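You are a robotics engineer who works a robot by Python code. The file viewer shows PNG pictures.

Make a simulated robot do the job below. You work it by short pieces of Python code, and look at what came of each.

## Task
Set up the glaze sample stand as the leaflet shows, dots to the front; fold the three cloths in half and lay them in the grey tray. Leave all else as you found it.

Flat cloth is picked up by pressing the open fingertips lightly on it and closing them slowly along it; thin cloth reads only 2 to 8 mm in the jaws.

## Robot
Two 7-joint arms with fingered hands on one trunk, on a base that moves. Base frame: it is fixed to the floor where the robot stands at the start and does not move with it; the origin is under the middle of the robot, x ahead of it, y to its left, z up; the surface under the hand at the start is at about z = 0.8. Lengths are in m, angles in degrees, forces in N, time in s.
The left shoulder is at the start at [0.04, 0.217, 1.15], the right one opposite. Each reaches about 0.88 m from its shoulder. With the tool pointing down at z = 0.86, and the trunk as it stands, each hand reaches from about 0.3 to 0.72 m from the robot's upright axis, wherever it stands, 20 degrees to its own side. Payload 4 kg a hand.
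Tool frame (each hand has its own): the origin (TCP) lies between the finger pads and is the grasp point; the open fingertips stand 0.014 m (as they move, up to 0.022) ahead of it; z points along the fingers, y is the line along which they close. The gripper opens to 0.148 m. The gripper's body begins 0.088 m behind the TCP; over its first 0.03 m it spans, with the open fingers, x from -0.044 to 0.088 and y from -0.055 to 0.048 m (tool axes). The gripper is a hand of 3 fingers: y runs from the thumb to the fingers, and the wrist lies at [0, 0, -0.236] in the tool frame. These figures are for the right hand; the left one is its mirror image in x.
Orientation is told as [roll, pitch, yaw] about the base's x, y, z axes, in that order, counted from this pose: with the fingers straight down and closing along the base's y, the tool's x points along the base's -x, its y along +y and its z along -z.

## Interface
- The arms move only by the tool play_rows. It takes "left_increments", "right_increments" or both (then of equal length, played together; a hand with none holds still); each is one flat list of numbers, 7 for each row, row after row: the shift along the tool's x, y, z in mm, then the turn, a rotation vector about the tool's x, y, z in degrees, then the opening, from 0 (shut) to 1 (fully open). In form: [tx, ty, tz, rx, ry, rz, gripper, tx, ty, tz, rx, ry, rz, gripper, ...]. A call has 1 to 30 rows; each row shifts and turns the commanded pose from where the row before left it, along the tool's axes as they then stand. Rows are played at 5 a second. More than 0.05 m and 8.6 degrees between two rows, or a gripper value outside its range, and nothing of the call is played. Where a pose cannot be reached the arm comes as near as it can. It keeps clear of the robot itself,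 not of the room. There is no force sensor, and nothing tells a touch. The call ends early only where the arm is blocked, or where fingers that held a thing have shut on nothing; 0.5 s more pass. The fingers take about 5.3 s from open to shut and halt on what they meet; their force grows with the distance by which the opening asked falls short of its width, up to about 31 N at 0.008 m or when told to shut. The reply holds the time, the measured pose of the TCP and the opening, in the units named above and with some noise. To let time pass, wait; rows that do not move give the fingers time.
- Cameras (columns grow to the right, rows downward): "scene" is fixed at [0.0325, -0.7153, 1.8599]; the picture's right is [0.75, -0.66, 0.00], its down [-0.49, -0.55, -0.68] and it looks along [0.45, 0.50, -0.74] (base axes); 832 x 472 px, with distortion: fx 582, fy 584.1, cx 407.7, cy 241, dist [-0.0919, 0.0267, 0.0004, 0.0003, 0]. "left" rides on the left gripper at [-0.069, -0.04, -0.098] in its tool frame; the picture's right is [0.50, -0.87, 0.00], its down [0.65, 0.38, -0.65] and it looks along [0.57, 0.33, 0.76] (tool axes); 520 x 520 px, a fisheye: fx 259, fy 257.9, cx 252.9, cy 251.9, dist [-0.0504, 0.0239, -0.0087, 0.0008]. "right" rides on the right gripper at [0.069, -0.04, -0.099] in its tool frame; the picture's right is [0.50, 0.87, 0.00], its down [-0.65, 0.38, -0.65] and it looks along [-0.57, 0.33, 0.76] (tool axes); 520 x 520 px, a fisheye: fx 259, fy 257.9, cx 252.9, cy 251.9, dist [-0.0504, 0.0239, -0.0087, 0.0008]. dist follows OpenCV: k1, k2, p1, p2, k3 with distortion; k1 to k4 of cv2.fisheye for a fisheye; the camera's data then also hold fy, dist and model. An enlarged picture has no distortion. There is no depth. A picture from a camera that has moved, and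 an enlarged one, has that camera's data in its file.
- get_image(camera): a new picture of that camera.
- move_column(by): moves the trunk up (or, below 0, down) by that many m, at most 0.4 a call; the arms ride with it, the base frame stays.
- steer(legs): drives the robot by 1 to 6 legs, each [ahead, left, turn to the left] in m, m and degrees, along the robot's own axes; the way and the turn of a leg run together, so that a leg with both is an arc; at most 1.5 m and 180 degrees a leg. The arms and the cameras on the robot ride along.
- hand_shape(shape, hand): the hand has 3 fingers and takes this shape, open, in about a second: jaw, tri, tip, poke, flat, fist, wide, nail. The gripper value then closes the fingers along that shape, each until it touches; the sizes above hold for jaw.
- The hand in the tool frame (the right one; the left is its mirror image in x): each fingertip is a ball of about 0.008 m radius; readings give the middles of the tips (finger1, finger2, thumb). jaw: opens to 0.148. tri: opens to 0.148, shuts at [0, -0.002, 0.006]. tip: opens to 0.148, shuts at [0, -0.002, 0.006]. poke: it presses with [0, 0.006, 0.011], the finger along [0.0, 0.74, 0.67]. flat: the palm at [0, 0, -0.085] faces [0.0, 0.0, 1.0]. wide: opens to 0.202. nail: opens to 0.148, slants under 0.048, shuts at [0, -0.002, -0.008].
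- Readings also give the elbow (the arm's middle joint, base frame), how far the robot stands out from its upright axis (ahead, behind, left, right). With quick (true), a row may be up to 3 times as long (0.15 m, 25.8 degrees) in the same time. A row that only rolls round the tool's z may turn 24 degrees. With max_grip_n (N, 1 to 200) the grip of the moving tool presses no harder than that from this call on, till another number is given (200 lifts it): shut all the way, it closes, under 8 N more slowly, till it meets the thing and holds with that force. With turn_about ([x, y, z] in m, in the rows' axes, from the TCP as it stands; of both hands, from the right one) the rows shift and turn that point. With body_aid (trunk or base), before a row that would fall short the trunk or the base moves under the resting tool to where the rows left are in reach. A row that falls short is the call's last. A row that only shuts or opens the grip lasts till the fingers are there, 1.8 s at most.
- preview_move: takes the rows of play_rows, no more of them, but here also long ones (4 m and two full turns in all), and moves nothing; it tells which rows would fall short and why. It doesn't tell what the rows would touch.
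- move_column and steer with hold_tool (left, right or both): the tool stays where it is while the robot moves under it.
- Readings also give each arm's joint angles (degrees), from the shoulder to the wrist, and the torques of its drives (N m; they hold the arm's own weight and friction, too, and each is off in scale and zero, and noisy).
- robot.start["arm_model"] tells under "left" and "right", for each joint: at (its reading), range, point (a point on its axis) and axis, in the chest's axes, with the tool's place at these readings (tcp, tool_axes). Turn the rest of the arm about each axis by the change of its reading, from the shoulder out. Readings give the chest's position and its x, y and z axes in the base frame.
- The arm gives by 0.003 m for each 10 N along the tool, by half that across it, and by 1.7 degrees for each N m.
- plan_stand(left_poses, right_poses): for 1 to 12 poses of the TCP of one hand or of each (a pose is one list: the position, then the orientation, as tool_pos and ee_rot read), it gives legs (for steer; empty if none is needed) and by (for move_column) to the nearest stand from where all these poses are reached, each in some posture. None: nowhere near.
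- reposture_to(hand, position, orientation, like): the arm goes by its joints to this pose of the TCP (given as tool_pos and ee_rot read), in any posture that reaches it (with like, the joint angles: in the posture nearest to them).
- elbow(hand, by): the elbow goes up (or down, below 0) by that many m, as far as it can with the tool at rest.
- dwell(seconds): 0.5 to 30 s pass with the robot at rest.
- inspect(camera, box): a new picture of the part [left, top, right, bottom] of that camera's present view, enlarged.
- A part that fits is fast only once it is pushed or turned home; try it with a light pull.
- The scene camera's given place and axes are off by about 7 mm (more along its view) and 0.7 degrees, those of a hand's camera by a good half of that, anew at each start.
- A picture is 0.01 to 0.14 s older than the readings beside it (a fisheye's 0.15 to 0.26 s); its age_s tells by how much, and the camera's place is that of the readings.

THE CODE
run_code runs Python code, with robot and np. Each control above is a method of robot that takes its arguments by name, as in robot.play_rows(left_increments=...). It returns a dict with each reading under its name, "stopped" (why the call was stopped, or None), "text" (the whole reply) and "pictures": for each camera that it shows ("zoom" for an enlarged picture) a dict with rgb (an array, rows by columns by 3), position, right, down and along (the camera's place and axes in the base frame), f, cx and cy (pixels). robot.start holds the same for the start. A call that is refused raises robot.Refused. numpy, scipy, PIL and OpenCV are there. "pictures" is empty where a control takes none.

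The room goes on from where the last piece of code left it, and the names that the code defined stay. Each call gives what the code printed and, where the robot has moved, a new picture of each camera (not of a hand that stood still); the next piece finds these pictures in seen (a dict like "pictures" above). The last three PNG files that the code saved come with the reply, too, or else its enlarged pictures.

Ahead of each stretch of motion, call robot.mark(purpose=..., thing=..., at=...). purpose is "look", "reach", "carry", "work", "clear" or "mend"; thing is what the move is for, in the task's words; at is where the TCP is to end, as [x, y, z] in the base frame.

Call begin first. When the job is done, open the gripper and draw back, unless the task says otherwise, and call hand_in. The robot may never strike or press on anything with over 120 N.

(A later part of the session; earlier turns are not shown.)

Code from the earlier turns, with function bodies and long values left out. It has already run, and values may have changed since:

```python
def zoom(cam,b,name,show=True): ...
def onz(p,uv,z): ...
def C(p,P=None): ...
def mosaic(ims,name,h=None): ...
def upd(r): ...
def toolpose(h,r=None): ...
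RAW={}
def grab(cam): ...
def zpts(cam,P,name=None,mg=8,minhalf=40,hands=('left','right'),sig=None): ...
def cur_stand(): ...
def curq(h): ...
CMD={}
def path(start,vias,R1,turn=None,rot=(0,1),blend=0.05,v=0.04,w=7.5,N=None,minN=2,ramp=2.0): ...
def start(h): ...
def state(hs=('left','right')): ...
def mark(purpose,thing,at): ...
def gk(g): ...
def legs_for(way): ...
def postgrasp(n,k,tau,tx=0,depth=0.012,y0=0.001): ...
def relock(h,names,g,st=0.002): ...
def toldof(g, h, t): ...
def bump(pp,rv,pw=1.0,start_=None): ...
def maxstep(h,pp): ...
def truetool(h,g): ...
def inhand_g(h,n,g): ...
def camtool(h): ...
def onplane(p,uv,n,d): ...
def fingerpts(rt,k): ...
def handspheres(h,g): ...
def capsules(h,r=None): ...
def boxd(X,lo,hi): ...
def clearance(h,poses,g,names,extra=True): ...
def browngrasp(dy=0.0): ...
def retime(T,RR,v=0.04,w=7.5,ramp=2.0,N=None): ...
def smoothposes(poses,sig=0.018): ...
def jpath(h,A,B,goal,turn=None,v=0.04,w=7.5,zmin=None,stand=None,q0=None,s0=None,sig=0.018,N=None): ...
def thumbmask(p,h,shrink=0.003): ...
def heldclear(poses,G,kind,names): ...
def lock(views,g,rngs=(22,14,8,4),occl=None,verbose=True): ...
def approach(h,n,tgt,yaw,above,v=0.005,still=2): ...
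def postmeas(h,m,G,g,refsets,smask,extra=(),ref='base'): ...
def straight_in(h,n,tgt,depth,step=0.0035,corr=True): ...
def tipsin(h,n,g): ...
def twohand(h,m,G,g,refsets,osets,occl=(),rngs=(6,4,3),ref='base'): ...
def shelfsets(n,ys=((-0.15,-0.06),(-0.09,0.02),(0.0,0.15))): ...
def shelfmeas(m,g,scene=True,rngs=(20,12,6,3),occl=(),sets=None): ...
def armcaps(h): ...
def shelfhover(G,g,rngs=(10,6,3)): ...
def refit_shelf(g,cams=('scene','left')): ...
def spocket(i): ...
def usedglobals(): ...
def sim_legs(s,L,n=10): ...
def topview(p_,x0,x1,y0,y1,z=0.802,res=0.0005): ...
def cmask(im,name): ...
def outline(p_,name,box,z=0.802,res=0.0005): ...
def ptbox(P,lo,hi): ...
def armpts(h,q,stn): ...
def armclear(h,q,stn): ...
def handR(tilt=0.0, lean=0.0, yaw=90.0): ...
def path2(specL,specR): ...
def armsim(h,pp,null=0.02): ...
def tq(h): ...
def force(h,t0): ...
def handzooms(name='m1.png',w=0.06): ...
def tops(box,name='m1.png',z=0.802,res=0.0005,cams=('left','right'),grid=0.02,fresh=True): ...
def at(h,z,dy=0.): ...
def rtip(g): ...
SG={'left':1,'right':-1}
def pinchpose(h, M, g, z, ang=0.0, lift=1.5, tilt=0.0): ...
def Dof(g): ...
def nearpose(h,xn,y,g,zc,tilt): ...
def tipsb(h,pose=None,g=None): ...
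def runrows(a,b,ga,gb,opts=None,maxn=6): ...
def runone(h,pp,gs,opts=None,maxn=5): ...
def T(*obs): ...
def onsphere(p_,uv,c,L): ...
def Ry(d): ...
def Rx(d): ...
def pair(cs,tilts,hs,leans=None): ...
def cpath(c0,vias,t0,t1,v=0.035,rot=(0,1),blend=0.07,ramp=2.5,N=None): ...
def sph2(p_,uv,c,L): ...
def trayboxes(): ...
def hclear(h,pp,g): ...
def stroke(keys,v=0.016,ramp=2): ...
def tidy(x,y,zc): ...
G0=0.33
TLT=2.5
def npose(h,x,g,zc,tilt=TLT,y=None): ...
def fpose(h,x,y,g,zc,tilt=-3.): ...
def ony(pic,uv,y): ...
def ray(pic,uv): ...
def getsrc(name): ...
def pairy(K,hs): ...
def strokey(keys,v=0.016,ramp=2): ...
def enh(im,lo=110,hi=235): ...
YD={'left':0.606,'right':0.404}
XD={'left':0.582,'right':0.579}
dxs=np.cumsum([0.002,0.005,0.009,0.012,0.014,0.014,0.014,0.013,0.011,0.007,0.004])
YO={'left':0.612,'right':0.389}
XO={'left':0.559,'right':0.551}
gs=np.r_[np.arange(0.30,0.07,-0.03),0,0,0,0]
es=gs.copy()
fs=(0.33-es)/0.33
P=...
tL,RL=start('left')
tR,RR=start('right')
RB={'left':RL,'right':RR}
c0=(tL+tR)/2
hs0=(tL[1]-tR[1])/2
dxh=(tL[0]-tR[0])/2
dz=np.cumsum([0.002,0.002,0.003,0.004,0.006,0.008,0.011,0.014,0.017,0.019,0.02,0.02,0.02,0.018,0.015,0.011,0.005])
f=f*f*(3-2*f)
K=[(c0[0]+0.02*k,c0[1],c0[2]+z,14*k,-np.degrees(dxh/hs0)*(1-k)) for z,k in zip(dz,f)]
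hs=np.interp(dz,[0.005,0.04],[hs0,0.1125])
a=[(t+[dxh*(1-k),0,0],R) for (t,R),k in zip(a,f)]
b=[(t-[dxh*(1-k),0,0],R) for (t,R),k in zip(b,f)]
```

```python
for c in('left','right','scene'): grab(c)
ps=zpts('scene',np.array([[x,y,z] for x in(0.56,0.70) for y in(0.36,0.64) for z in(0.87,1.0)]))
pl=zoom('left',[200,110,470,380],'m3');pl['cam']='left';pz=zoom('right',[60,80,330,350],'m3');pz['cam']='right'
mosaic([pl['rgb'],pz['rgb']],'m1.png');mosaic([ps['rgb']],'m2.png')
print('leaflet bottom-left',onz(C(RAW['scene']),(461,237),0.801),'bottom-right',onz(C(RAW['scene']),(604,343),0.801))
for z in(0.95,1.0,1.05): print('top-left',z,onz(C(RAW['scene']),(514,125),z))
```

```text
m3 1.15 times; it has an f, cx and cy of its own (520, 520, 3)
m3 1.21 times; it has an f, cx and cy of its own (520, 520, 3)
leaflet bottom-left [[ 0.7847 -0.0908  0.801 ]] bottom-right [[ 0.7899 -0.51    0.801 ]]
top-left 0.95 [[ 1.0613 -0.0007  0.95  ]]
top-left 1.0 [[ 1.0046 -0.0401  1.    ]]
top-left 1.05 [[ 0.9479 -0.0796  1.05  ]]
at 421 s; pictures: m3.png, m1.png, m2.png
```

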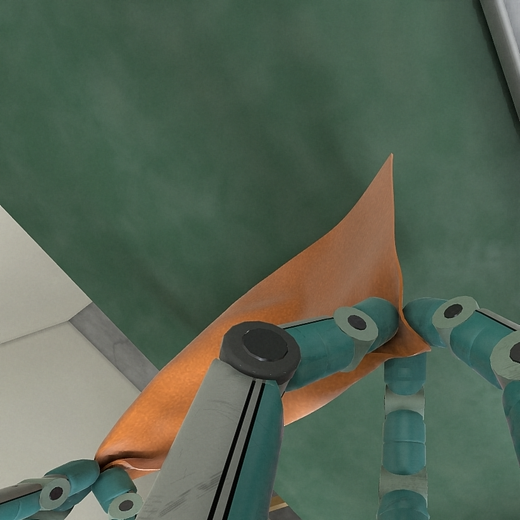

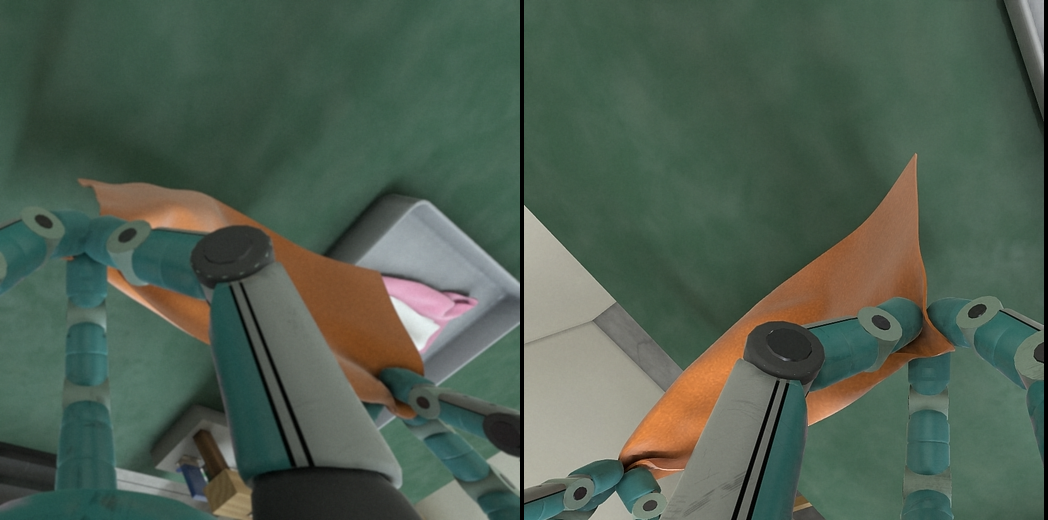

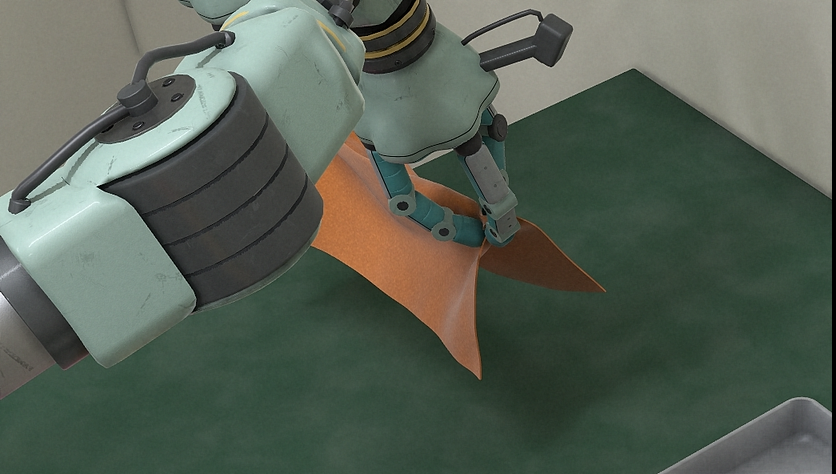

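```python
print('R far',T((ps,(605,291)),(pz,(916-524,154))),T((ps,(605,291)),(pl,(381,271))))
o=np.array(C(ps)['position']);d=np.ravel(ray(C(ps),(481,379)))
print('R near',[np.round(o+d*(y-o[1])/d[1],3) for y in(0.36,0.37,0.38)])
o=np.array(C(pl)['position']);d=np.ravel(ray(C(pl),(78,179)))
print('L far',[np.round(o+d*(z-o[2])/d[2],3) for z in(0.90,0.91,0.92,0.93)])
print(toolpose('left')[0],toolpose('right')[0])
L=legs_for([cur_stand()[:3],(-0.014,0.125,0)])
```

```text
R far (array([0.6905, 0.3654, 0.9274]), np.float64(0.1)) (array([0.6911, 0.3653, 0.9277]), np.float64(0.6))
R near [array([0.581, 0.36 , 0.913]), array([0.586, 0.37 , 0.904]), array([0.591, 0.38 , 0.895])]
L far [array([0.637, 0.612, 0.9  ]), array([0.638, 0.614, 0.91 ]), array([0.638, 0.615, 0.92 ]), array([0.639, 0.617, 0.93 ])]
[0.6215 0.6124 1.0071] [0.6216 0.3876 1.007 ]
leg [0.0143, -0.3254, 0.1031] gap [np.float64(0.023), np.float64(0.021), np.float64(0.019), np.float64(0.018), np.float64(0.016), np.float64(0.014), np.float64(0.013), np.float64(0.011), np.float64(0.009)]
at 421 s; pictures: none, as the robot has not moved
```

```python
mark('carry','orange cloth',toolpose('left')[0]+[0.015,-0.327,0])
upd(robot.steer(legs=L));CMD.clear()
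state()
tops((0.47,0.80,-0.06,0.29),'m2.png',z=0.815,cams=('scene',))
```

```text
left [0.6353 0.2759 1.0077] [-12.0, -8.8, 61.3] open 0.0038 q [107.7, 24.2, -107.0, 73.6, -111.1, 91.3, -8.6] elbow [0.355, 0.454, 1.251]
   tips [[-5.9, 0.0, 7.5], [9.1, 4.3, 4.3], [-0.5, -8.8, 3.8]] tq [30.34, 0.55, 5.13, -1.82, -0.25, -0.21, -0.15]
right [0.6369 0.0511 1.0069] [-12.6, 8.3, 119.3] open 0.0032 q [106.3, 11.0, -105.2, 66.3, -111.4, 92.8, -3.4] elbow [0.378, -0.144, 1.249]
   tips [[6.8, 4.2, 6.7], [-8.6, 6.6, 5.9], [0.0, -9.9, 5.2]] tq [19.96, -2.37, 3.5, -2.33, -0.06, 0.31, 0.14]
t 422.6 base [-0.0124, 0.112, 0.5] chest [-0.0081, 0.1079, 1.1533] stopped None
at 423 s; pictures: scene, right, left, m2.png
```

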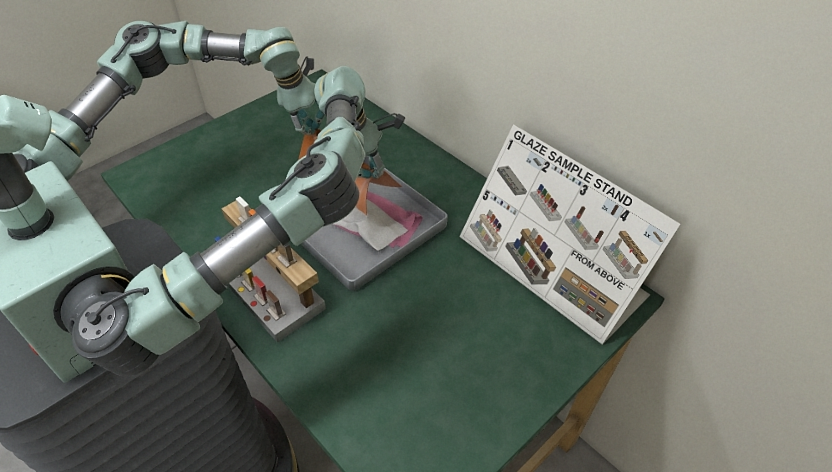

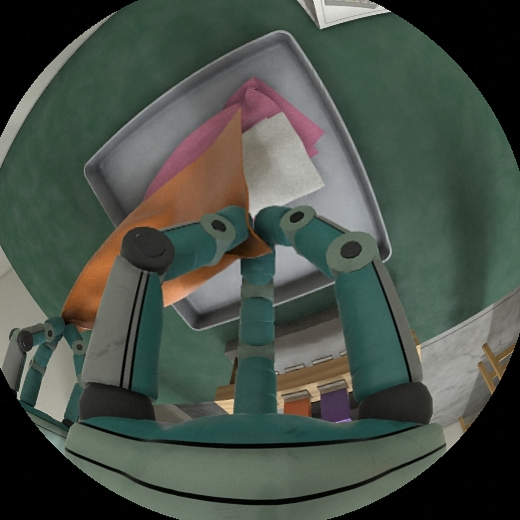

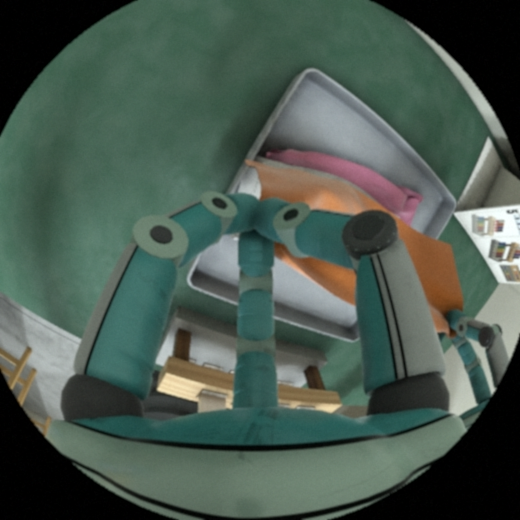

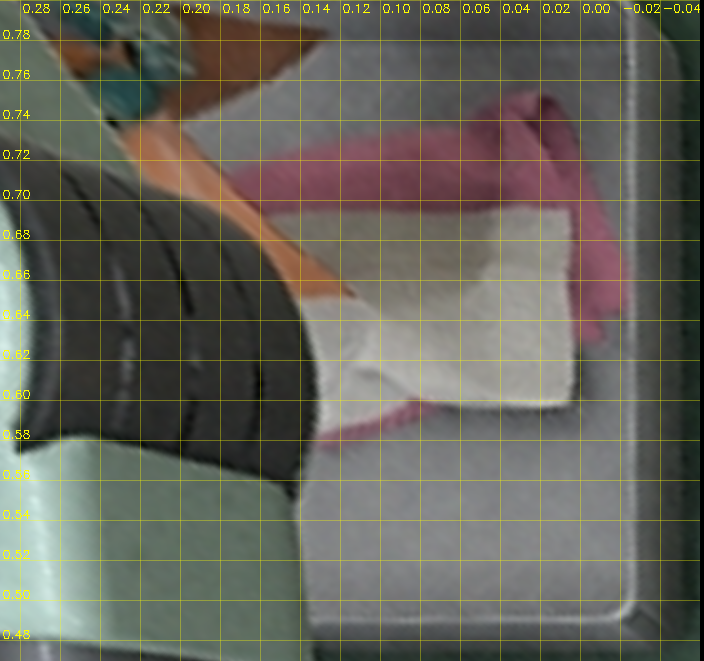

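```python
c0=(start('left')[0]+start('right')[0])/2;print(c0)
keys=[(c0[0],c0[1],c0[2],14,0.4),(0.715,0.132,1.002,29,0),(0.775,0.117,0.982,41,0),(0.794,0.115,0.950,44,0),(0.787,0.115,0.927,43,0),(0.757,0.115,0.916,38,0),(0.722,0.115,0.906,32,0)]
K=strokey(keys,v=0.017,ramp=3);a,b=pairy(K,0.1125)
for h,pp in(('left',a),('right',b)):
    sh=np.array([-0.0081+0.04,0.108+SG[h]*0.217,1.15])
    print(h,armsim(h,pp,0.0),hclear(h,pp,0),max(np.linalg.norm(t-0.236*R[:,2]-sh) for t,R in pp),pp[0][0]-start(h)[0])
print(len(K))
```

```text
[0.6361 0.1635 1.0073]
left (np.float64(0.141), array([0.385, 0.398, 1.161])) {} 0.6052121338836934 [ 0.0039 -0.0017 -0.0004]
right (np.float64(0.141), array([ 0.389, -0.172,  1.162])) {} 0.6077669602151761 [ 0.0037 -0.0019  0.0004]
20
at 423 s; pictures: none, as the robot has not moved
```

```python
mark('carry','orange cloth',a[-1][0])
print(runrows(a,b,[0]*len(a),[0]*len(a),dict(max_grip_n=10),maxn=1))
state()
tops((0.58,0.86,-0.07,0.30),'m2.png',z=0.812)
grab('scene');ps=zpts('scene',np.array([[x,y,z] for x in(0.64,0.83) for y in(-0.04,0.27) for z in(0.81,0.9)]));mosaic([ps['rgb']],'m3.png')
pl=zoom('left',[150,60,430,340],'m4');pl['cam']='left';pz=zoom('right',[80,60,360,340],'m4');pz['cam']='right'
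mosaic([pl['rgb'],pz['rgb']],'m1.png');mosaic([ps['rgb']],'m3.png');tops((0.58,0.86,-0.07,0.30),'m2.png',z=0.812,fresh=False)
```

```text
True
left [0.7223 0.2299 0.9056] [-29.0, -16.7, 65.0] open 0.0038 q [93.0, 16.4, -106.2, 65.8, -129.6, 68.2, 11.5] elbow [0.3829, 0.406, 1.164] err [ 0.3  2.4 -0.4] [-0.32 -0.08  0.14]
   tips [[-5.9, 0.0, 7.5], [9.1, 4.3, 4.3], [-0.5, -8.8, 3.8]] tq [31.91, -0.34, 5.91, -0.17, -0.31, -0.35, -0.14]
right [0.7209 0.0047 0.9068] [-28.5, 17.1, 115.1] open 0.0028 q [93.5, 15.7, -107.0, 66.0, -129.5, 69.1, 12.2] elbow [0.386, -0.173, 1.167] err [-1.1  2.2  0.8] [-0.25  0.18 -0.19]
   tips [[6.8, 4.2, 6.7], [-8.5, 6.6, 5.1], [0.0, -9.9, 5.2]] tq [20.85, -1.57, 4.28, -2.34, -0.17, 0.19, -0.02]
t 428.5 base [-0.0124, 0.1121, 0.5] chest [-0.008, 0.1126, 1.1533] stopped None
m4 1.16 times; it has an f, cx and cy of its own (520, 520, 3)
m4 1.17 times; it has an f, cx and cy of its own (520, 520, 3)
at 429 s; pictures: scene, right, left, m1.png, m3.png, m2.png
```

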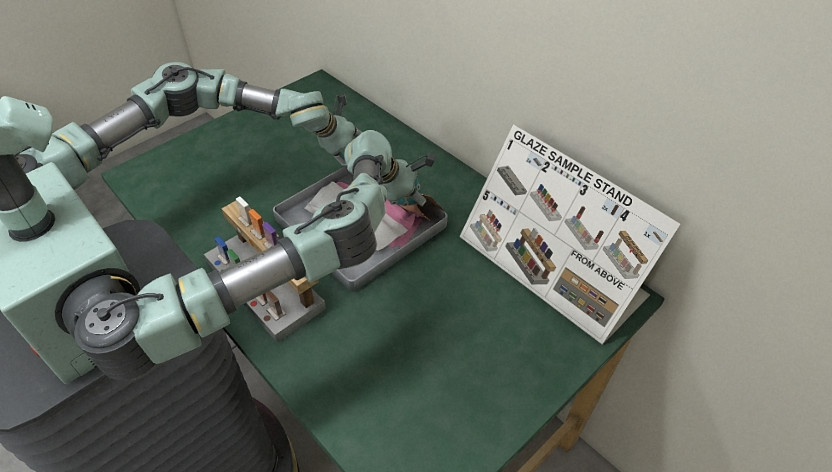

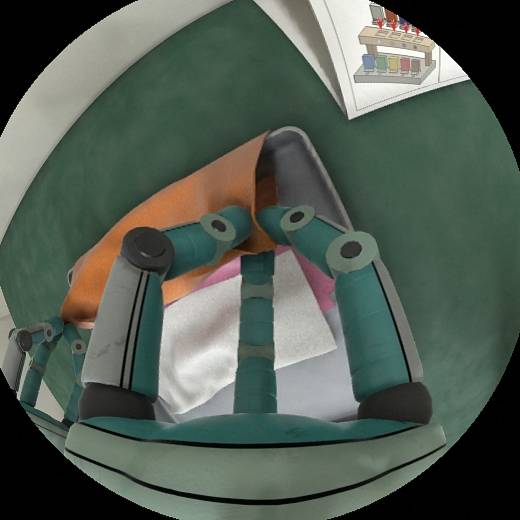

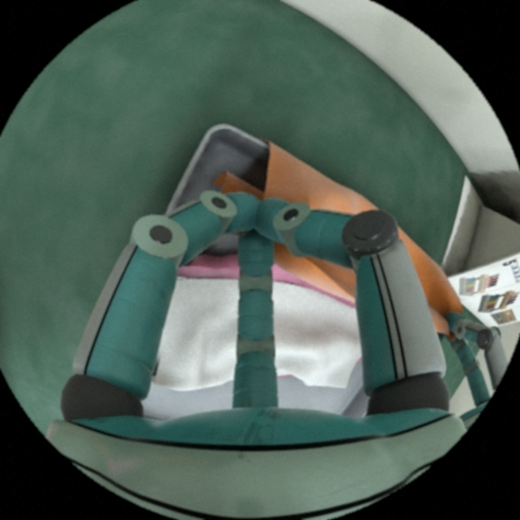

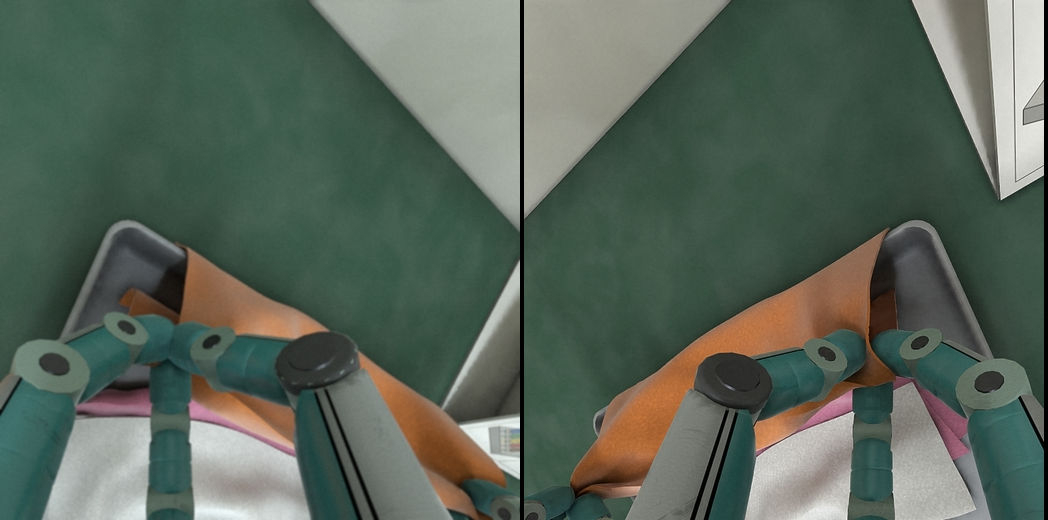

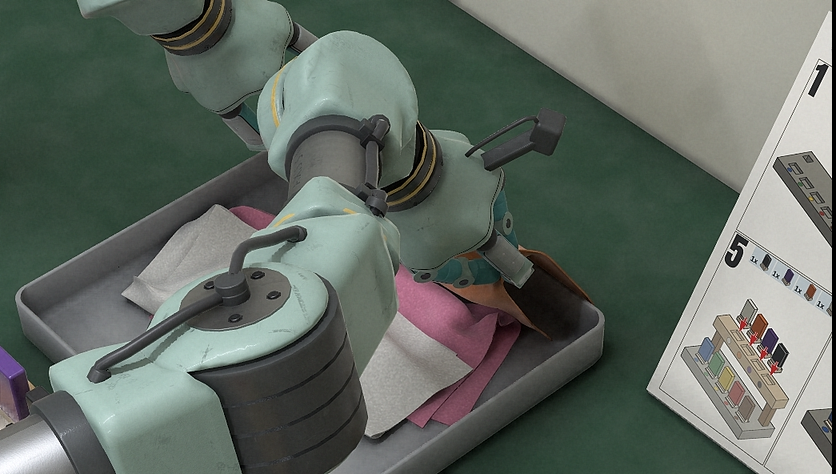

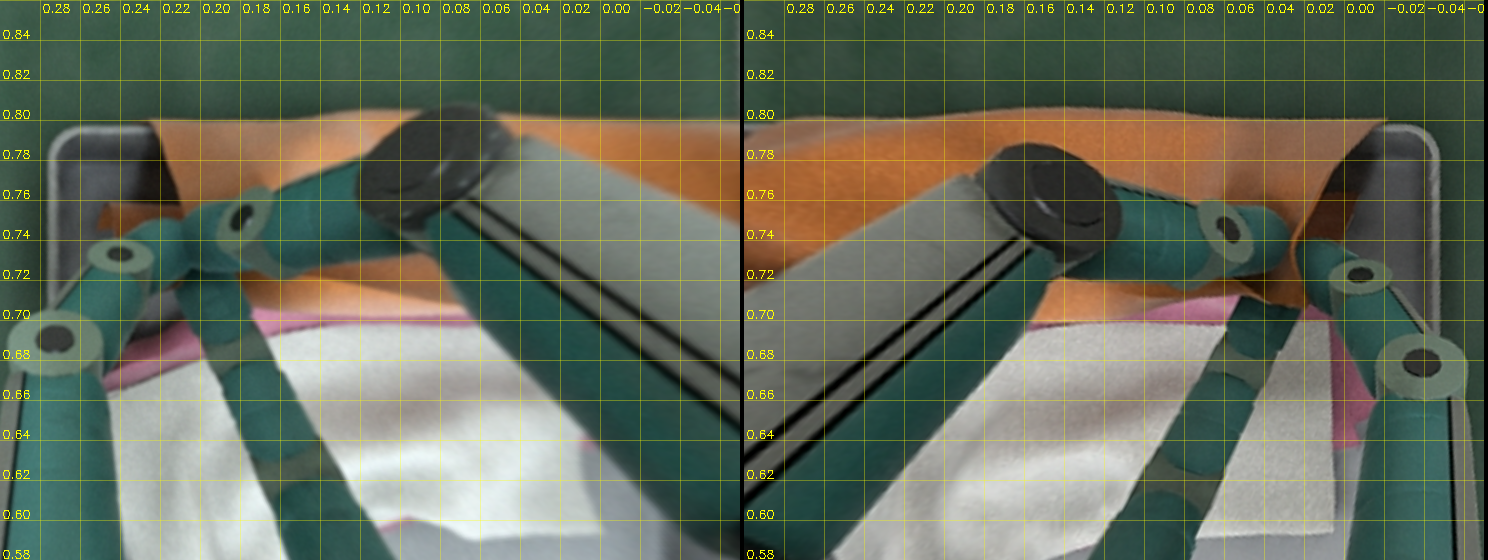

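```python
CMD.clear()
c0=(start('left')[0]+start('right')[0])/2;print(c0)
keys=[(c0[0],c0[1],c0[2],32,0),(0.695,0.118,0.893,26,0),(0.674,0.1185,0.869,20,0),(0.662,0.119,0.846,15,0)]
K=strokey(keys,v=0.013,ramp=2);a,b=pairy(K,0.1125)
for h,pp in(('left',a),('right',b)): print(h,armsim(h,pp,0.0),hclear(h,pp,0))
mark('carry','orange cloth',a[-1][0])
print(runrows(a,b,[0]*len(a),[0]*len(a),dict(max_grip_n=10),maxn=1))
state()
tops((0.58,0.82,-0.07,0.30),'m2.png',z=0.815)
grab('scene');ps=zpts('scene',np.array([[x,y,z] for x in(0.62,0.80) for y in(-0.04,0.2) for z in(0.81,0.85)]));mosaic([ps['rgb']],'m3.png')
```

```text
[0.7216 0.1173 0.9062]
left (np.float64(0.138), array([0.386, 0.395, 1.142])) {'left': 11, 'floor': 25}
right (np.float64(0.133), array([ 0.39 , -0.161,  1.142])) {'right': 16, 'floor': 25}
True
left [0.6614 0.2312 0.8461] [-13.2, -9.1, 61.0] open 0.0038 q [90.1, 15.4, -107.1, 63.3, -117.7, 76.9, -0.3] elbow [0.384, 0.4, 1.146] err [-0.6 -0.3  0.1] [-0.06  0.08 -0.25]
   tips [[-5.9, 0.0, 7.5], [9.1, 4.3, 4.3], [-0.5, -8.8, 3.8]] tq [31.01, -1.35, 5.52, -0.89, -0.23, -0.22, -0.12]
right [0.6627 0.007  0.8462] [-13.5, 9.3, 118.8] open 0.0032 q [90.1, 14.5, -107.4, 63.0, -118.0, 76.8, 1.1] elbow [0.387, -0.166, 1.146] err [0.7 0.5 0.2] [ 0.03 -0.28  0.1 ]
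   tips [[6.8, 4.2, 6.7], [-8.5, 6.6, 5.1], [0.0, -9.9, 5.2]] tq [19.78, -1.12, 3.7, -1.17, -0.12, 0.23, 0.1]
t 431.2 base [-0.0124, 0.1121, 0.5] chest [-0.008, 0.1126, 1.1533] stopped None
at 431 s; pictures: scene, right, left, m2.png, m3.png
```

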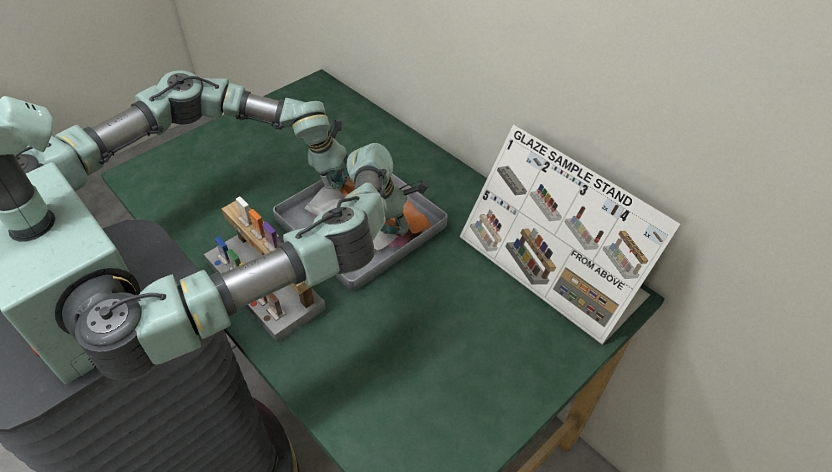

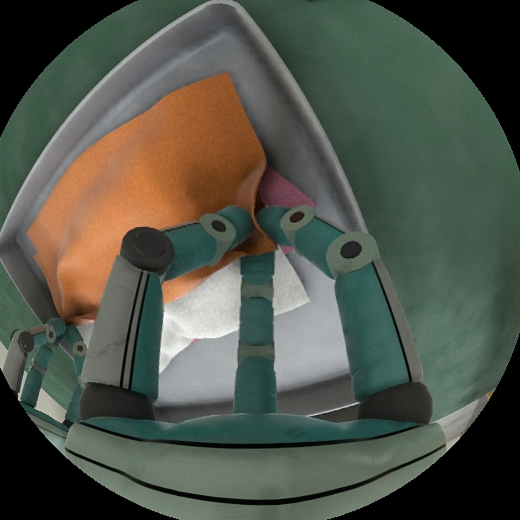

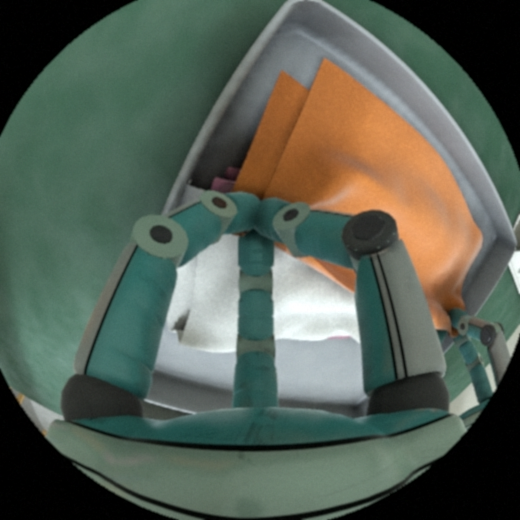

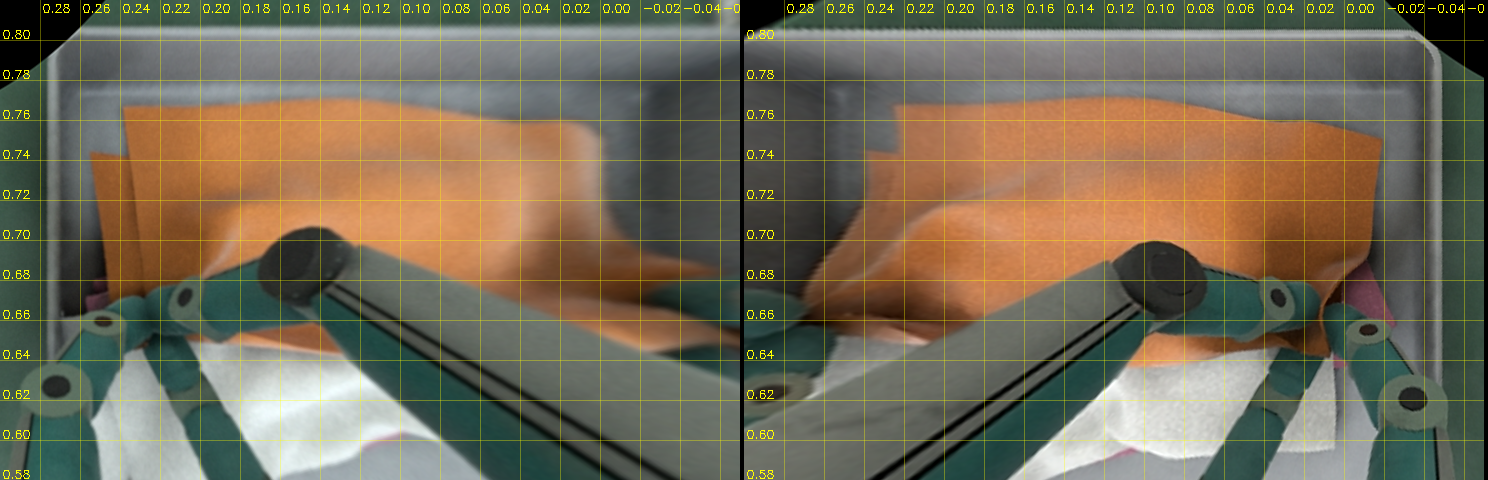

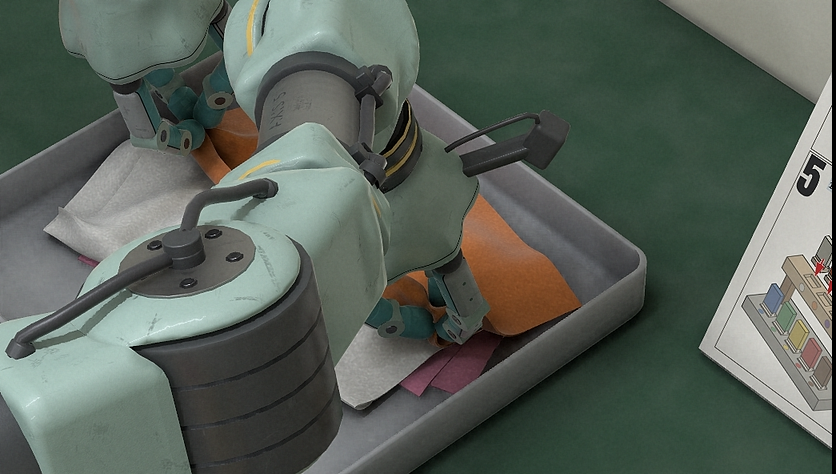

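```python
K4=[(0.660,0.1185,0.846,15,0),(0.656,0.118,0.846,15,0),(0.651,0.1175,0.846,15,0),(0.646,0.117,0.847,15,0),(0.641,0.117,0.849,14.5,0),(0.637,0.117,0.854,14,0),(0.633,0.117,0.864,14,0),(0.629,0.117,0.880,13,0),(0.625,0.117,0.902,12,0),(0.621,0.117,0.927,11,0),(0.617,0.117,0.95,10,0),(0.614,0.117,0.967,9,0),(0.612,0.117,0.975,8,0)]
hs=[0.1125,0.1122,0.112,0.112,0.112,0.1125,0.114,0.117,0.121,0.126,0.131,0.135,0.137]
gs=[0.06,0.10,0.14,0.17,0.19,0.21,0.23,0.26,0.30,0.34,0.38,0.42,0.46]
a8,b8=pairy(K4,hs)
for h,pp in(('left',a8),('right',b8)):
    print(h,armsim(h,pp,0.0),[hclear(h,[p],g) for p,g in zip(pp,gs)][:9])
```

```text
left (np.float64(0.135), array([0.368, 0.434, 1.233])) [{'left': 10, 'floor': 24}, {'left': 9, 'floor': 23}, {'left': 9, 'floor': 22}, {'left': 9, 'floor': 23}, {'left': 10, 'floor': 24}, {'left': 13, 'floor': 29}, {'left': 18}, {}, {}]
right (np.float64(0.132), array([ 0.371, -0.203,  1.234])) [{'right': 14, 'floor': 24}, {'right': 13, 'floor': 23}, {'right': 12, 'floor': 22}, {'right': 12, 'floor': 23}, {'right': 12, 'floor': 24}, {'right': 15, 'floor': 29}, {'right': 21}, {}, {}]
at 431 s; pictures: none, as the robot has not moved
```

```python
mark('clear','orange cloth',a8[-1][0])
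print(runrows(a8,b8,gs,gs,dict(max_grip_n=10),maxn=1))
state()
tops((0.50,0.82,-0.07,0.30),'m2.png',z=0.82)
grab('scene');ps=zpts('scene',np.array([[x,y,z] for x in(0.55,0.80) for y in(-0.04,0.27) for z in(0.81,0.85)]));mosaic([ps['rgb']],'m3.png')
```

```text
True
left [0.6117 0.2532 0.976 ] [-7.1, -5.7, 60.2] open 0.0668 q [105.2, 21.5, -107.3, 73.8, -109.1, 93.4, -7.8] elbow [0.365, 0.438, 1.237] err [-0.3 -0.8  1. ] [-0.08  0.02 -0.25]
   tips [[-36.6, 20.1, 5.8], [36.6, 21.0, 5.7], [0.5, -42.3, 6.2]] tq [30.48, -1.04, 6.23, -2.18, -0.12, -0.17, -0.17]
right [ 0.6127 -0.0198  0.975 ] [-7.2, 5.7, 119.7] open 0.0686 q [105.2, 21.1, -107.4, 73.8, -109.0, 93.2, -6.9] elbow [0.368, -0.207, 1.237] err [0.7 0.2 0. ] [ 0.13 -0.07  0.16]
   tips [[36.3, 20.8, 5.6], [-35.3, 21.5, 5.2], [-0.1, -42.6, 6.0]] tq [19.24, -2.04, 3.64, -2.43, 0.1, 0.36, 0.07]
t 434.4 base [-0.0124, 0.1121, 0.5] chest [-0.0082, 0.1125, 1.1533] stopped None
at 434 s; pictures: scene, right, left, m2.png, m3.png
```

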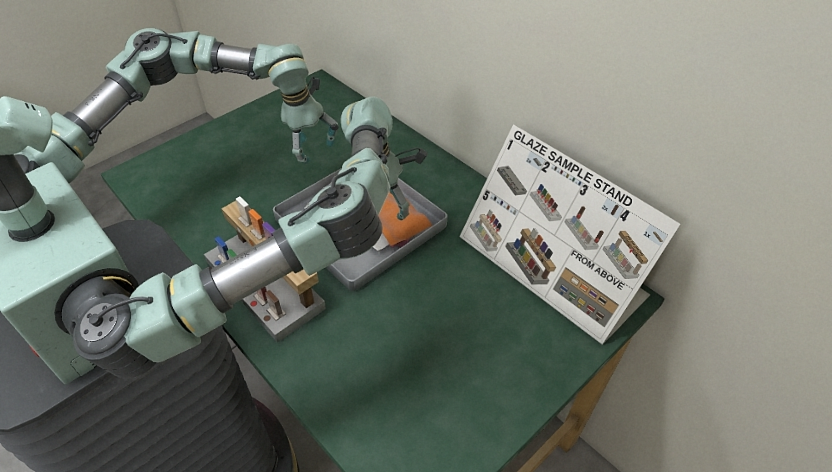

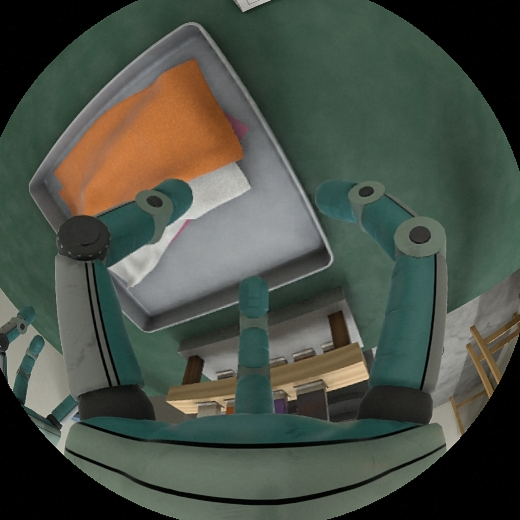

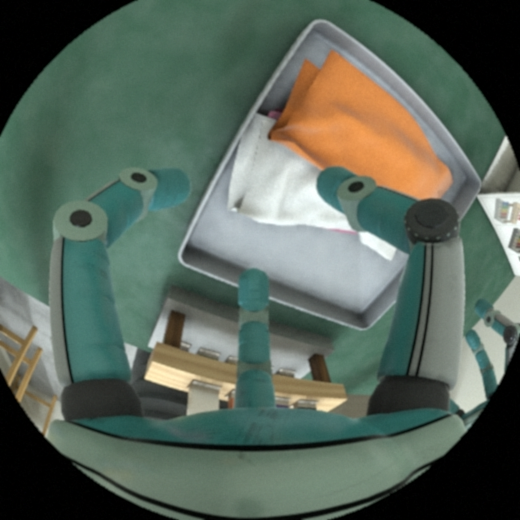

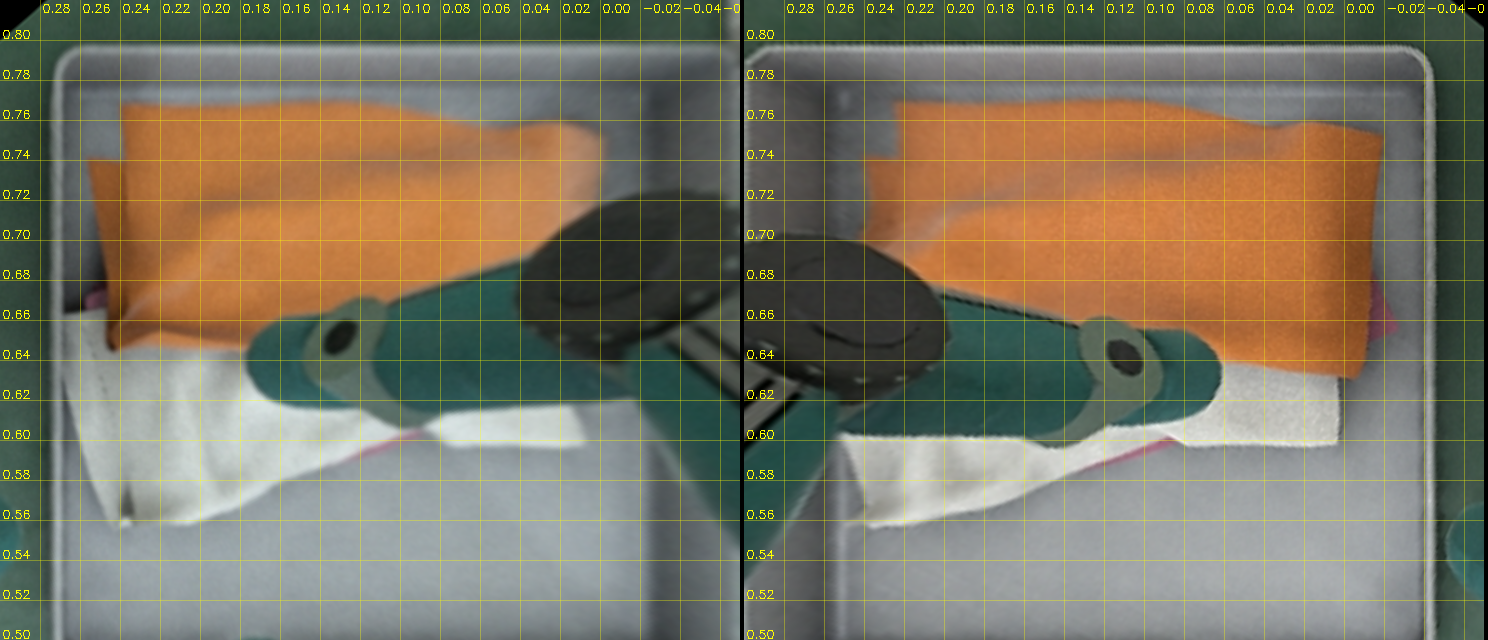

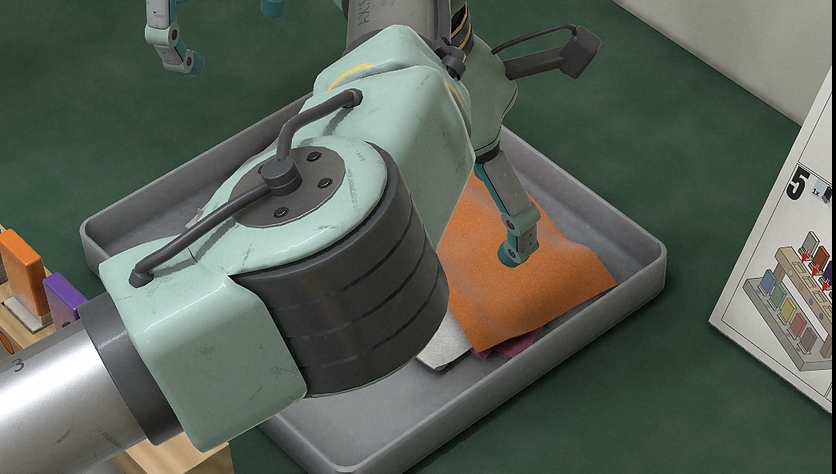

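```python
END={'left':np.array([0.53,0.36,1.08]),'right':np.array([0.53,-0.13,1.08])}
P={h:path(start(h),[END[h]],Ry(-5)@RB[h],v=0.02,ramp=3,N=13) for h in END}
n=len(P['left']);gs=list(np.linspace(0.46,1.0,n+1)[1:])
for h in P: print(h,len(P[h]),armsim(h,P[h],0.0),hclear(h,P[h],1.0))
mark('clear','cloths and tray',END['left'])
print(runrows(P['left'],P['right'],gs,gs,None,maxn=1))
state()
for c in('left','right','scene'): grab(c)
ps=zpts('scene',np.array([[x,y,z] for x in(0.27,0.42) for y in(-0.05,0.27) for z in(0.81,1.0)]));mosaic([ps['rgb']],'m3.png')
bx=np.array([[x,y,0.82] for x in(0.52,0.79) for y in(-0.04,0.28)])
mosaic([zpts('left',bx)['rgb'],zpts('right',bx)['rgb']],'m2.png')
mosaic([zpts('scene',bx)['rgb']],'m1.png')
```

```text
left 13 (np.float64(0.227), array([0.292, 0.534, 1.3  ])) {}
right 13 (np.float64(0.225), array([ 0.295, -0.307,  1.301])) {}
True
left [0.5297 0.3599 1.0809] [-4.6, -4.6, 59.9] open 0.148 q [121.3, 38.6, -110.1, 89.8, -105.6, 106.0, -16.9] elbow [0.288, 0.536, 1.303] err [-0.3 -0.1  0.9] [ 0.2  -0.28 -0.33]
   tips [[-71.9, 40.9, 5.7], [72.3, 41.2, 5.7], [-0.2, -81.6, 6.5]] tq [25.61, -2.63, 5.66, -2.57, -0.02, -0.03, -0.2]
right [ 0.5306 -0.1308  1.0792] [-4.9, 4.4, 120.0] open 0.1473 q [121.2, 39.1, -110.0, 90.5, -105.5, 105.4, -15.9] elbow [0.29, -0.311, 1.301] err [ 0.6 -0.8 -0.8] [ 0.13 -0.44  0.25]
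   tips [[71.9, 41.0, 5.6], [-71.7, 41.5, 6.0], [0.1, -82.1, 6.1]] tq [16.43, -4.68, 4.45, -3.28, 0.08, 0.37, -0.01]
t 437.4 base [-0.0124, 0.1121, 0.5] chest [-0.0093, 0.1126, 1.1533] stopped None
at 437 s; pictures: scene, right, left, m3.png, m2.png, m1.png
```

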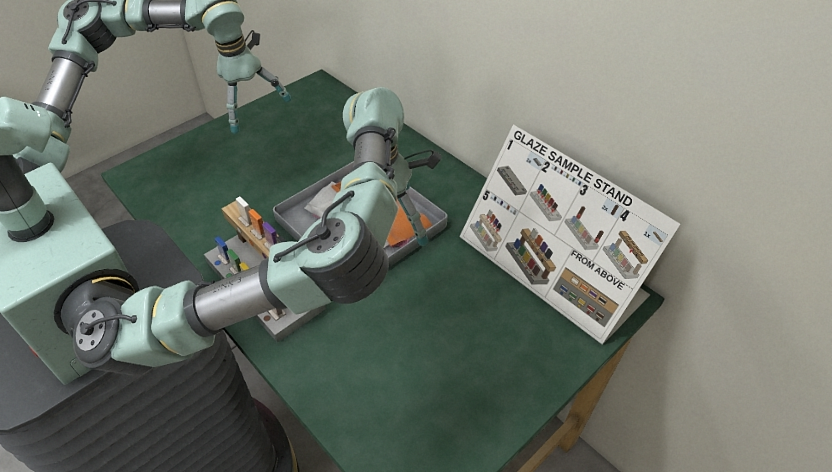

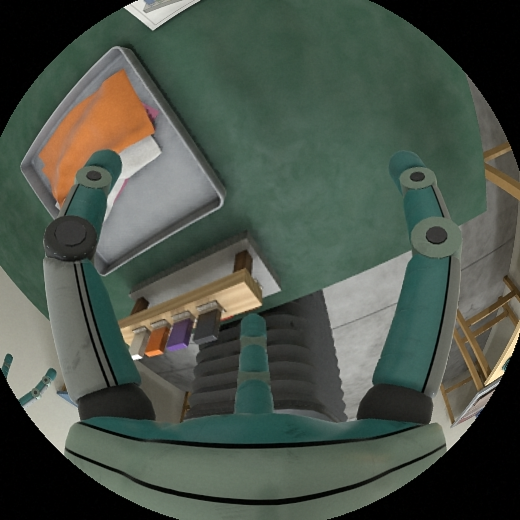

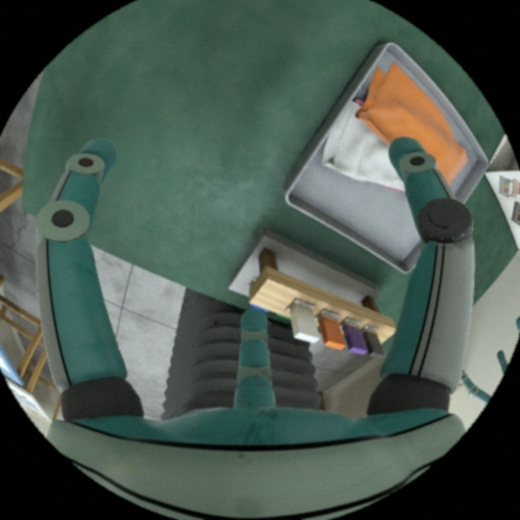

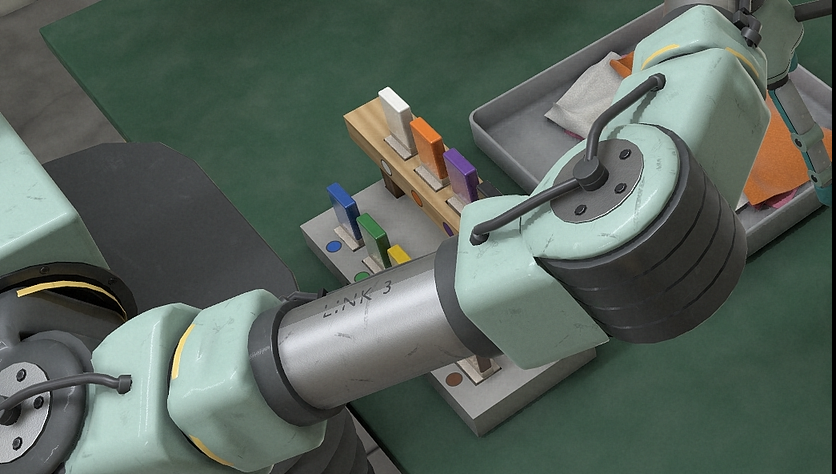

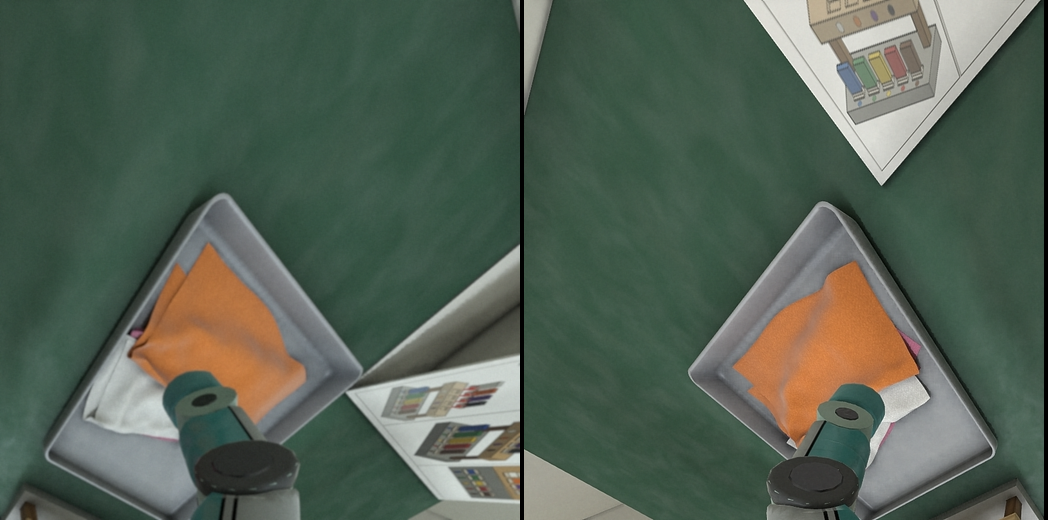

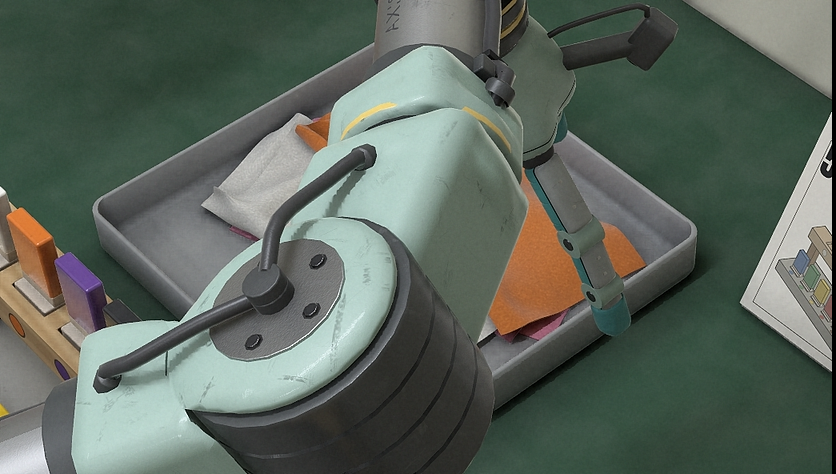

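Request:
hand_in()

```text
Handed in.
```

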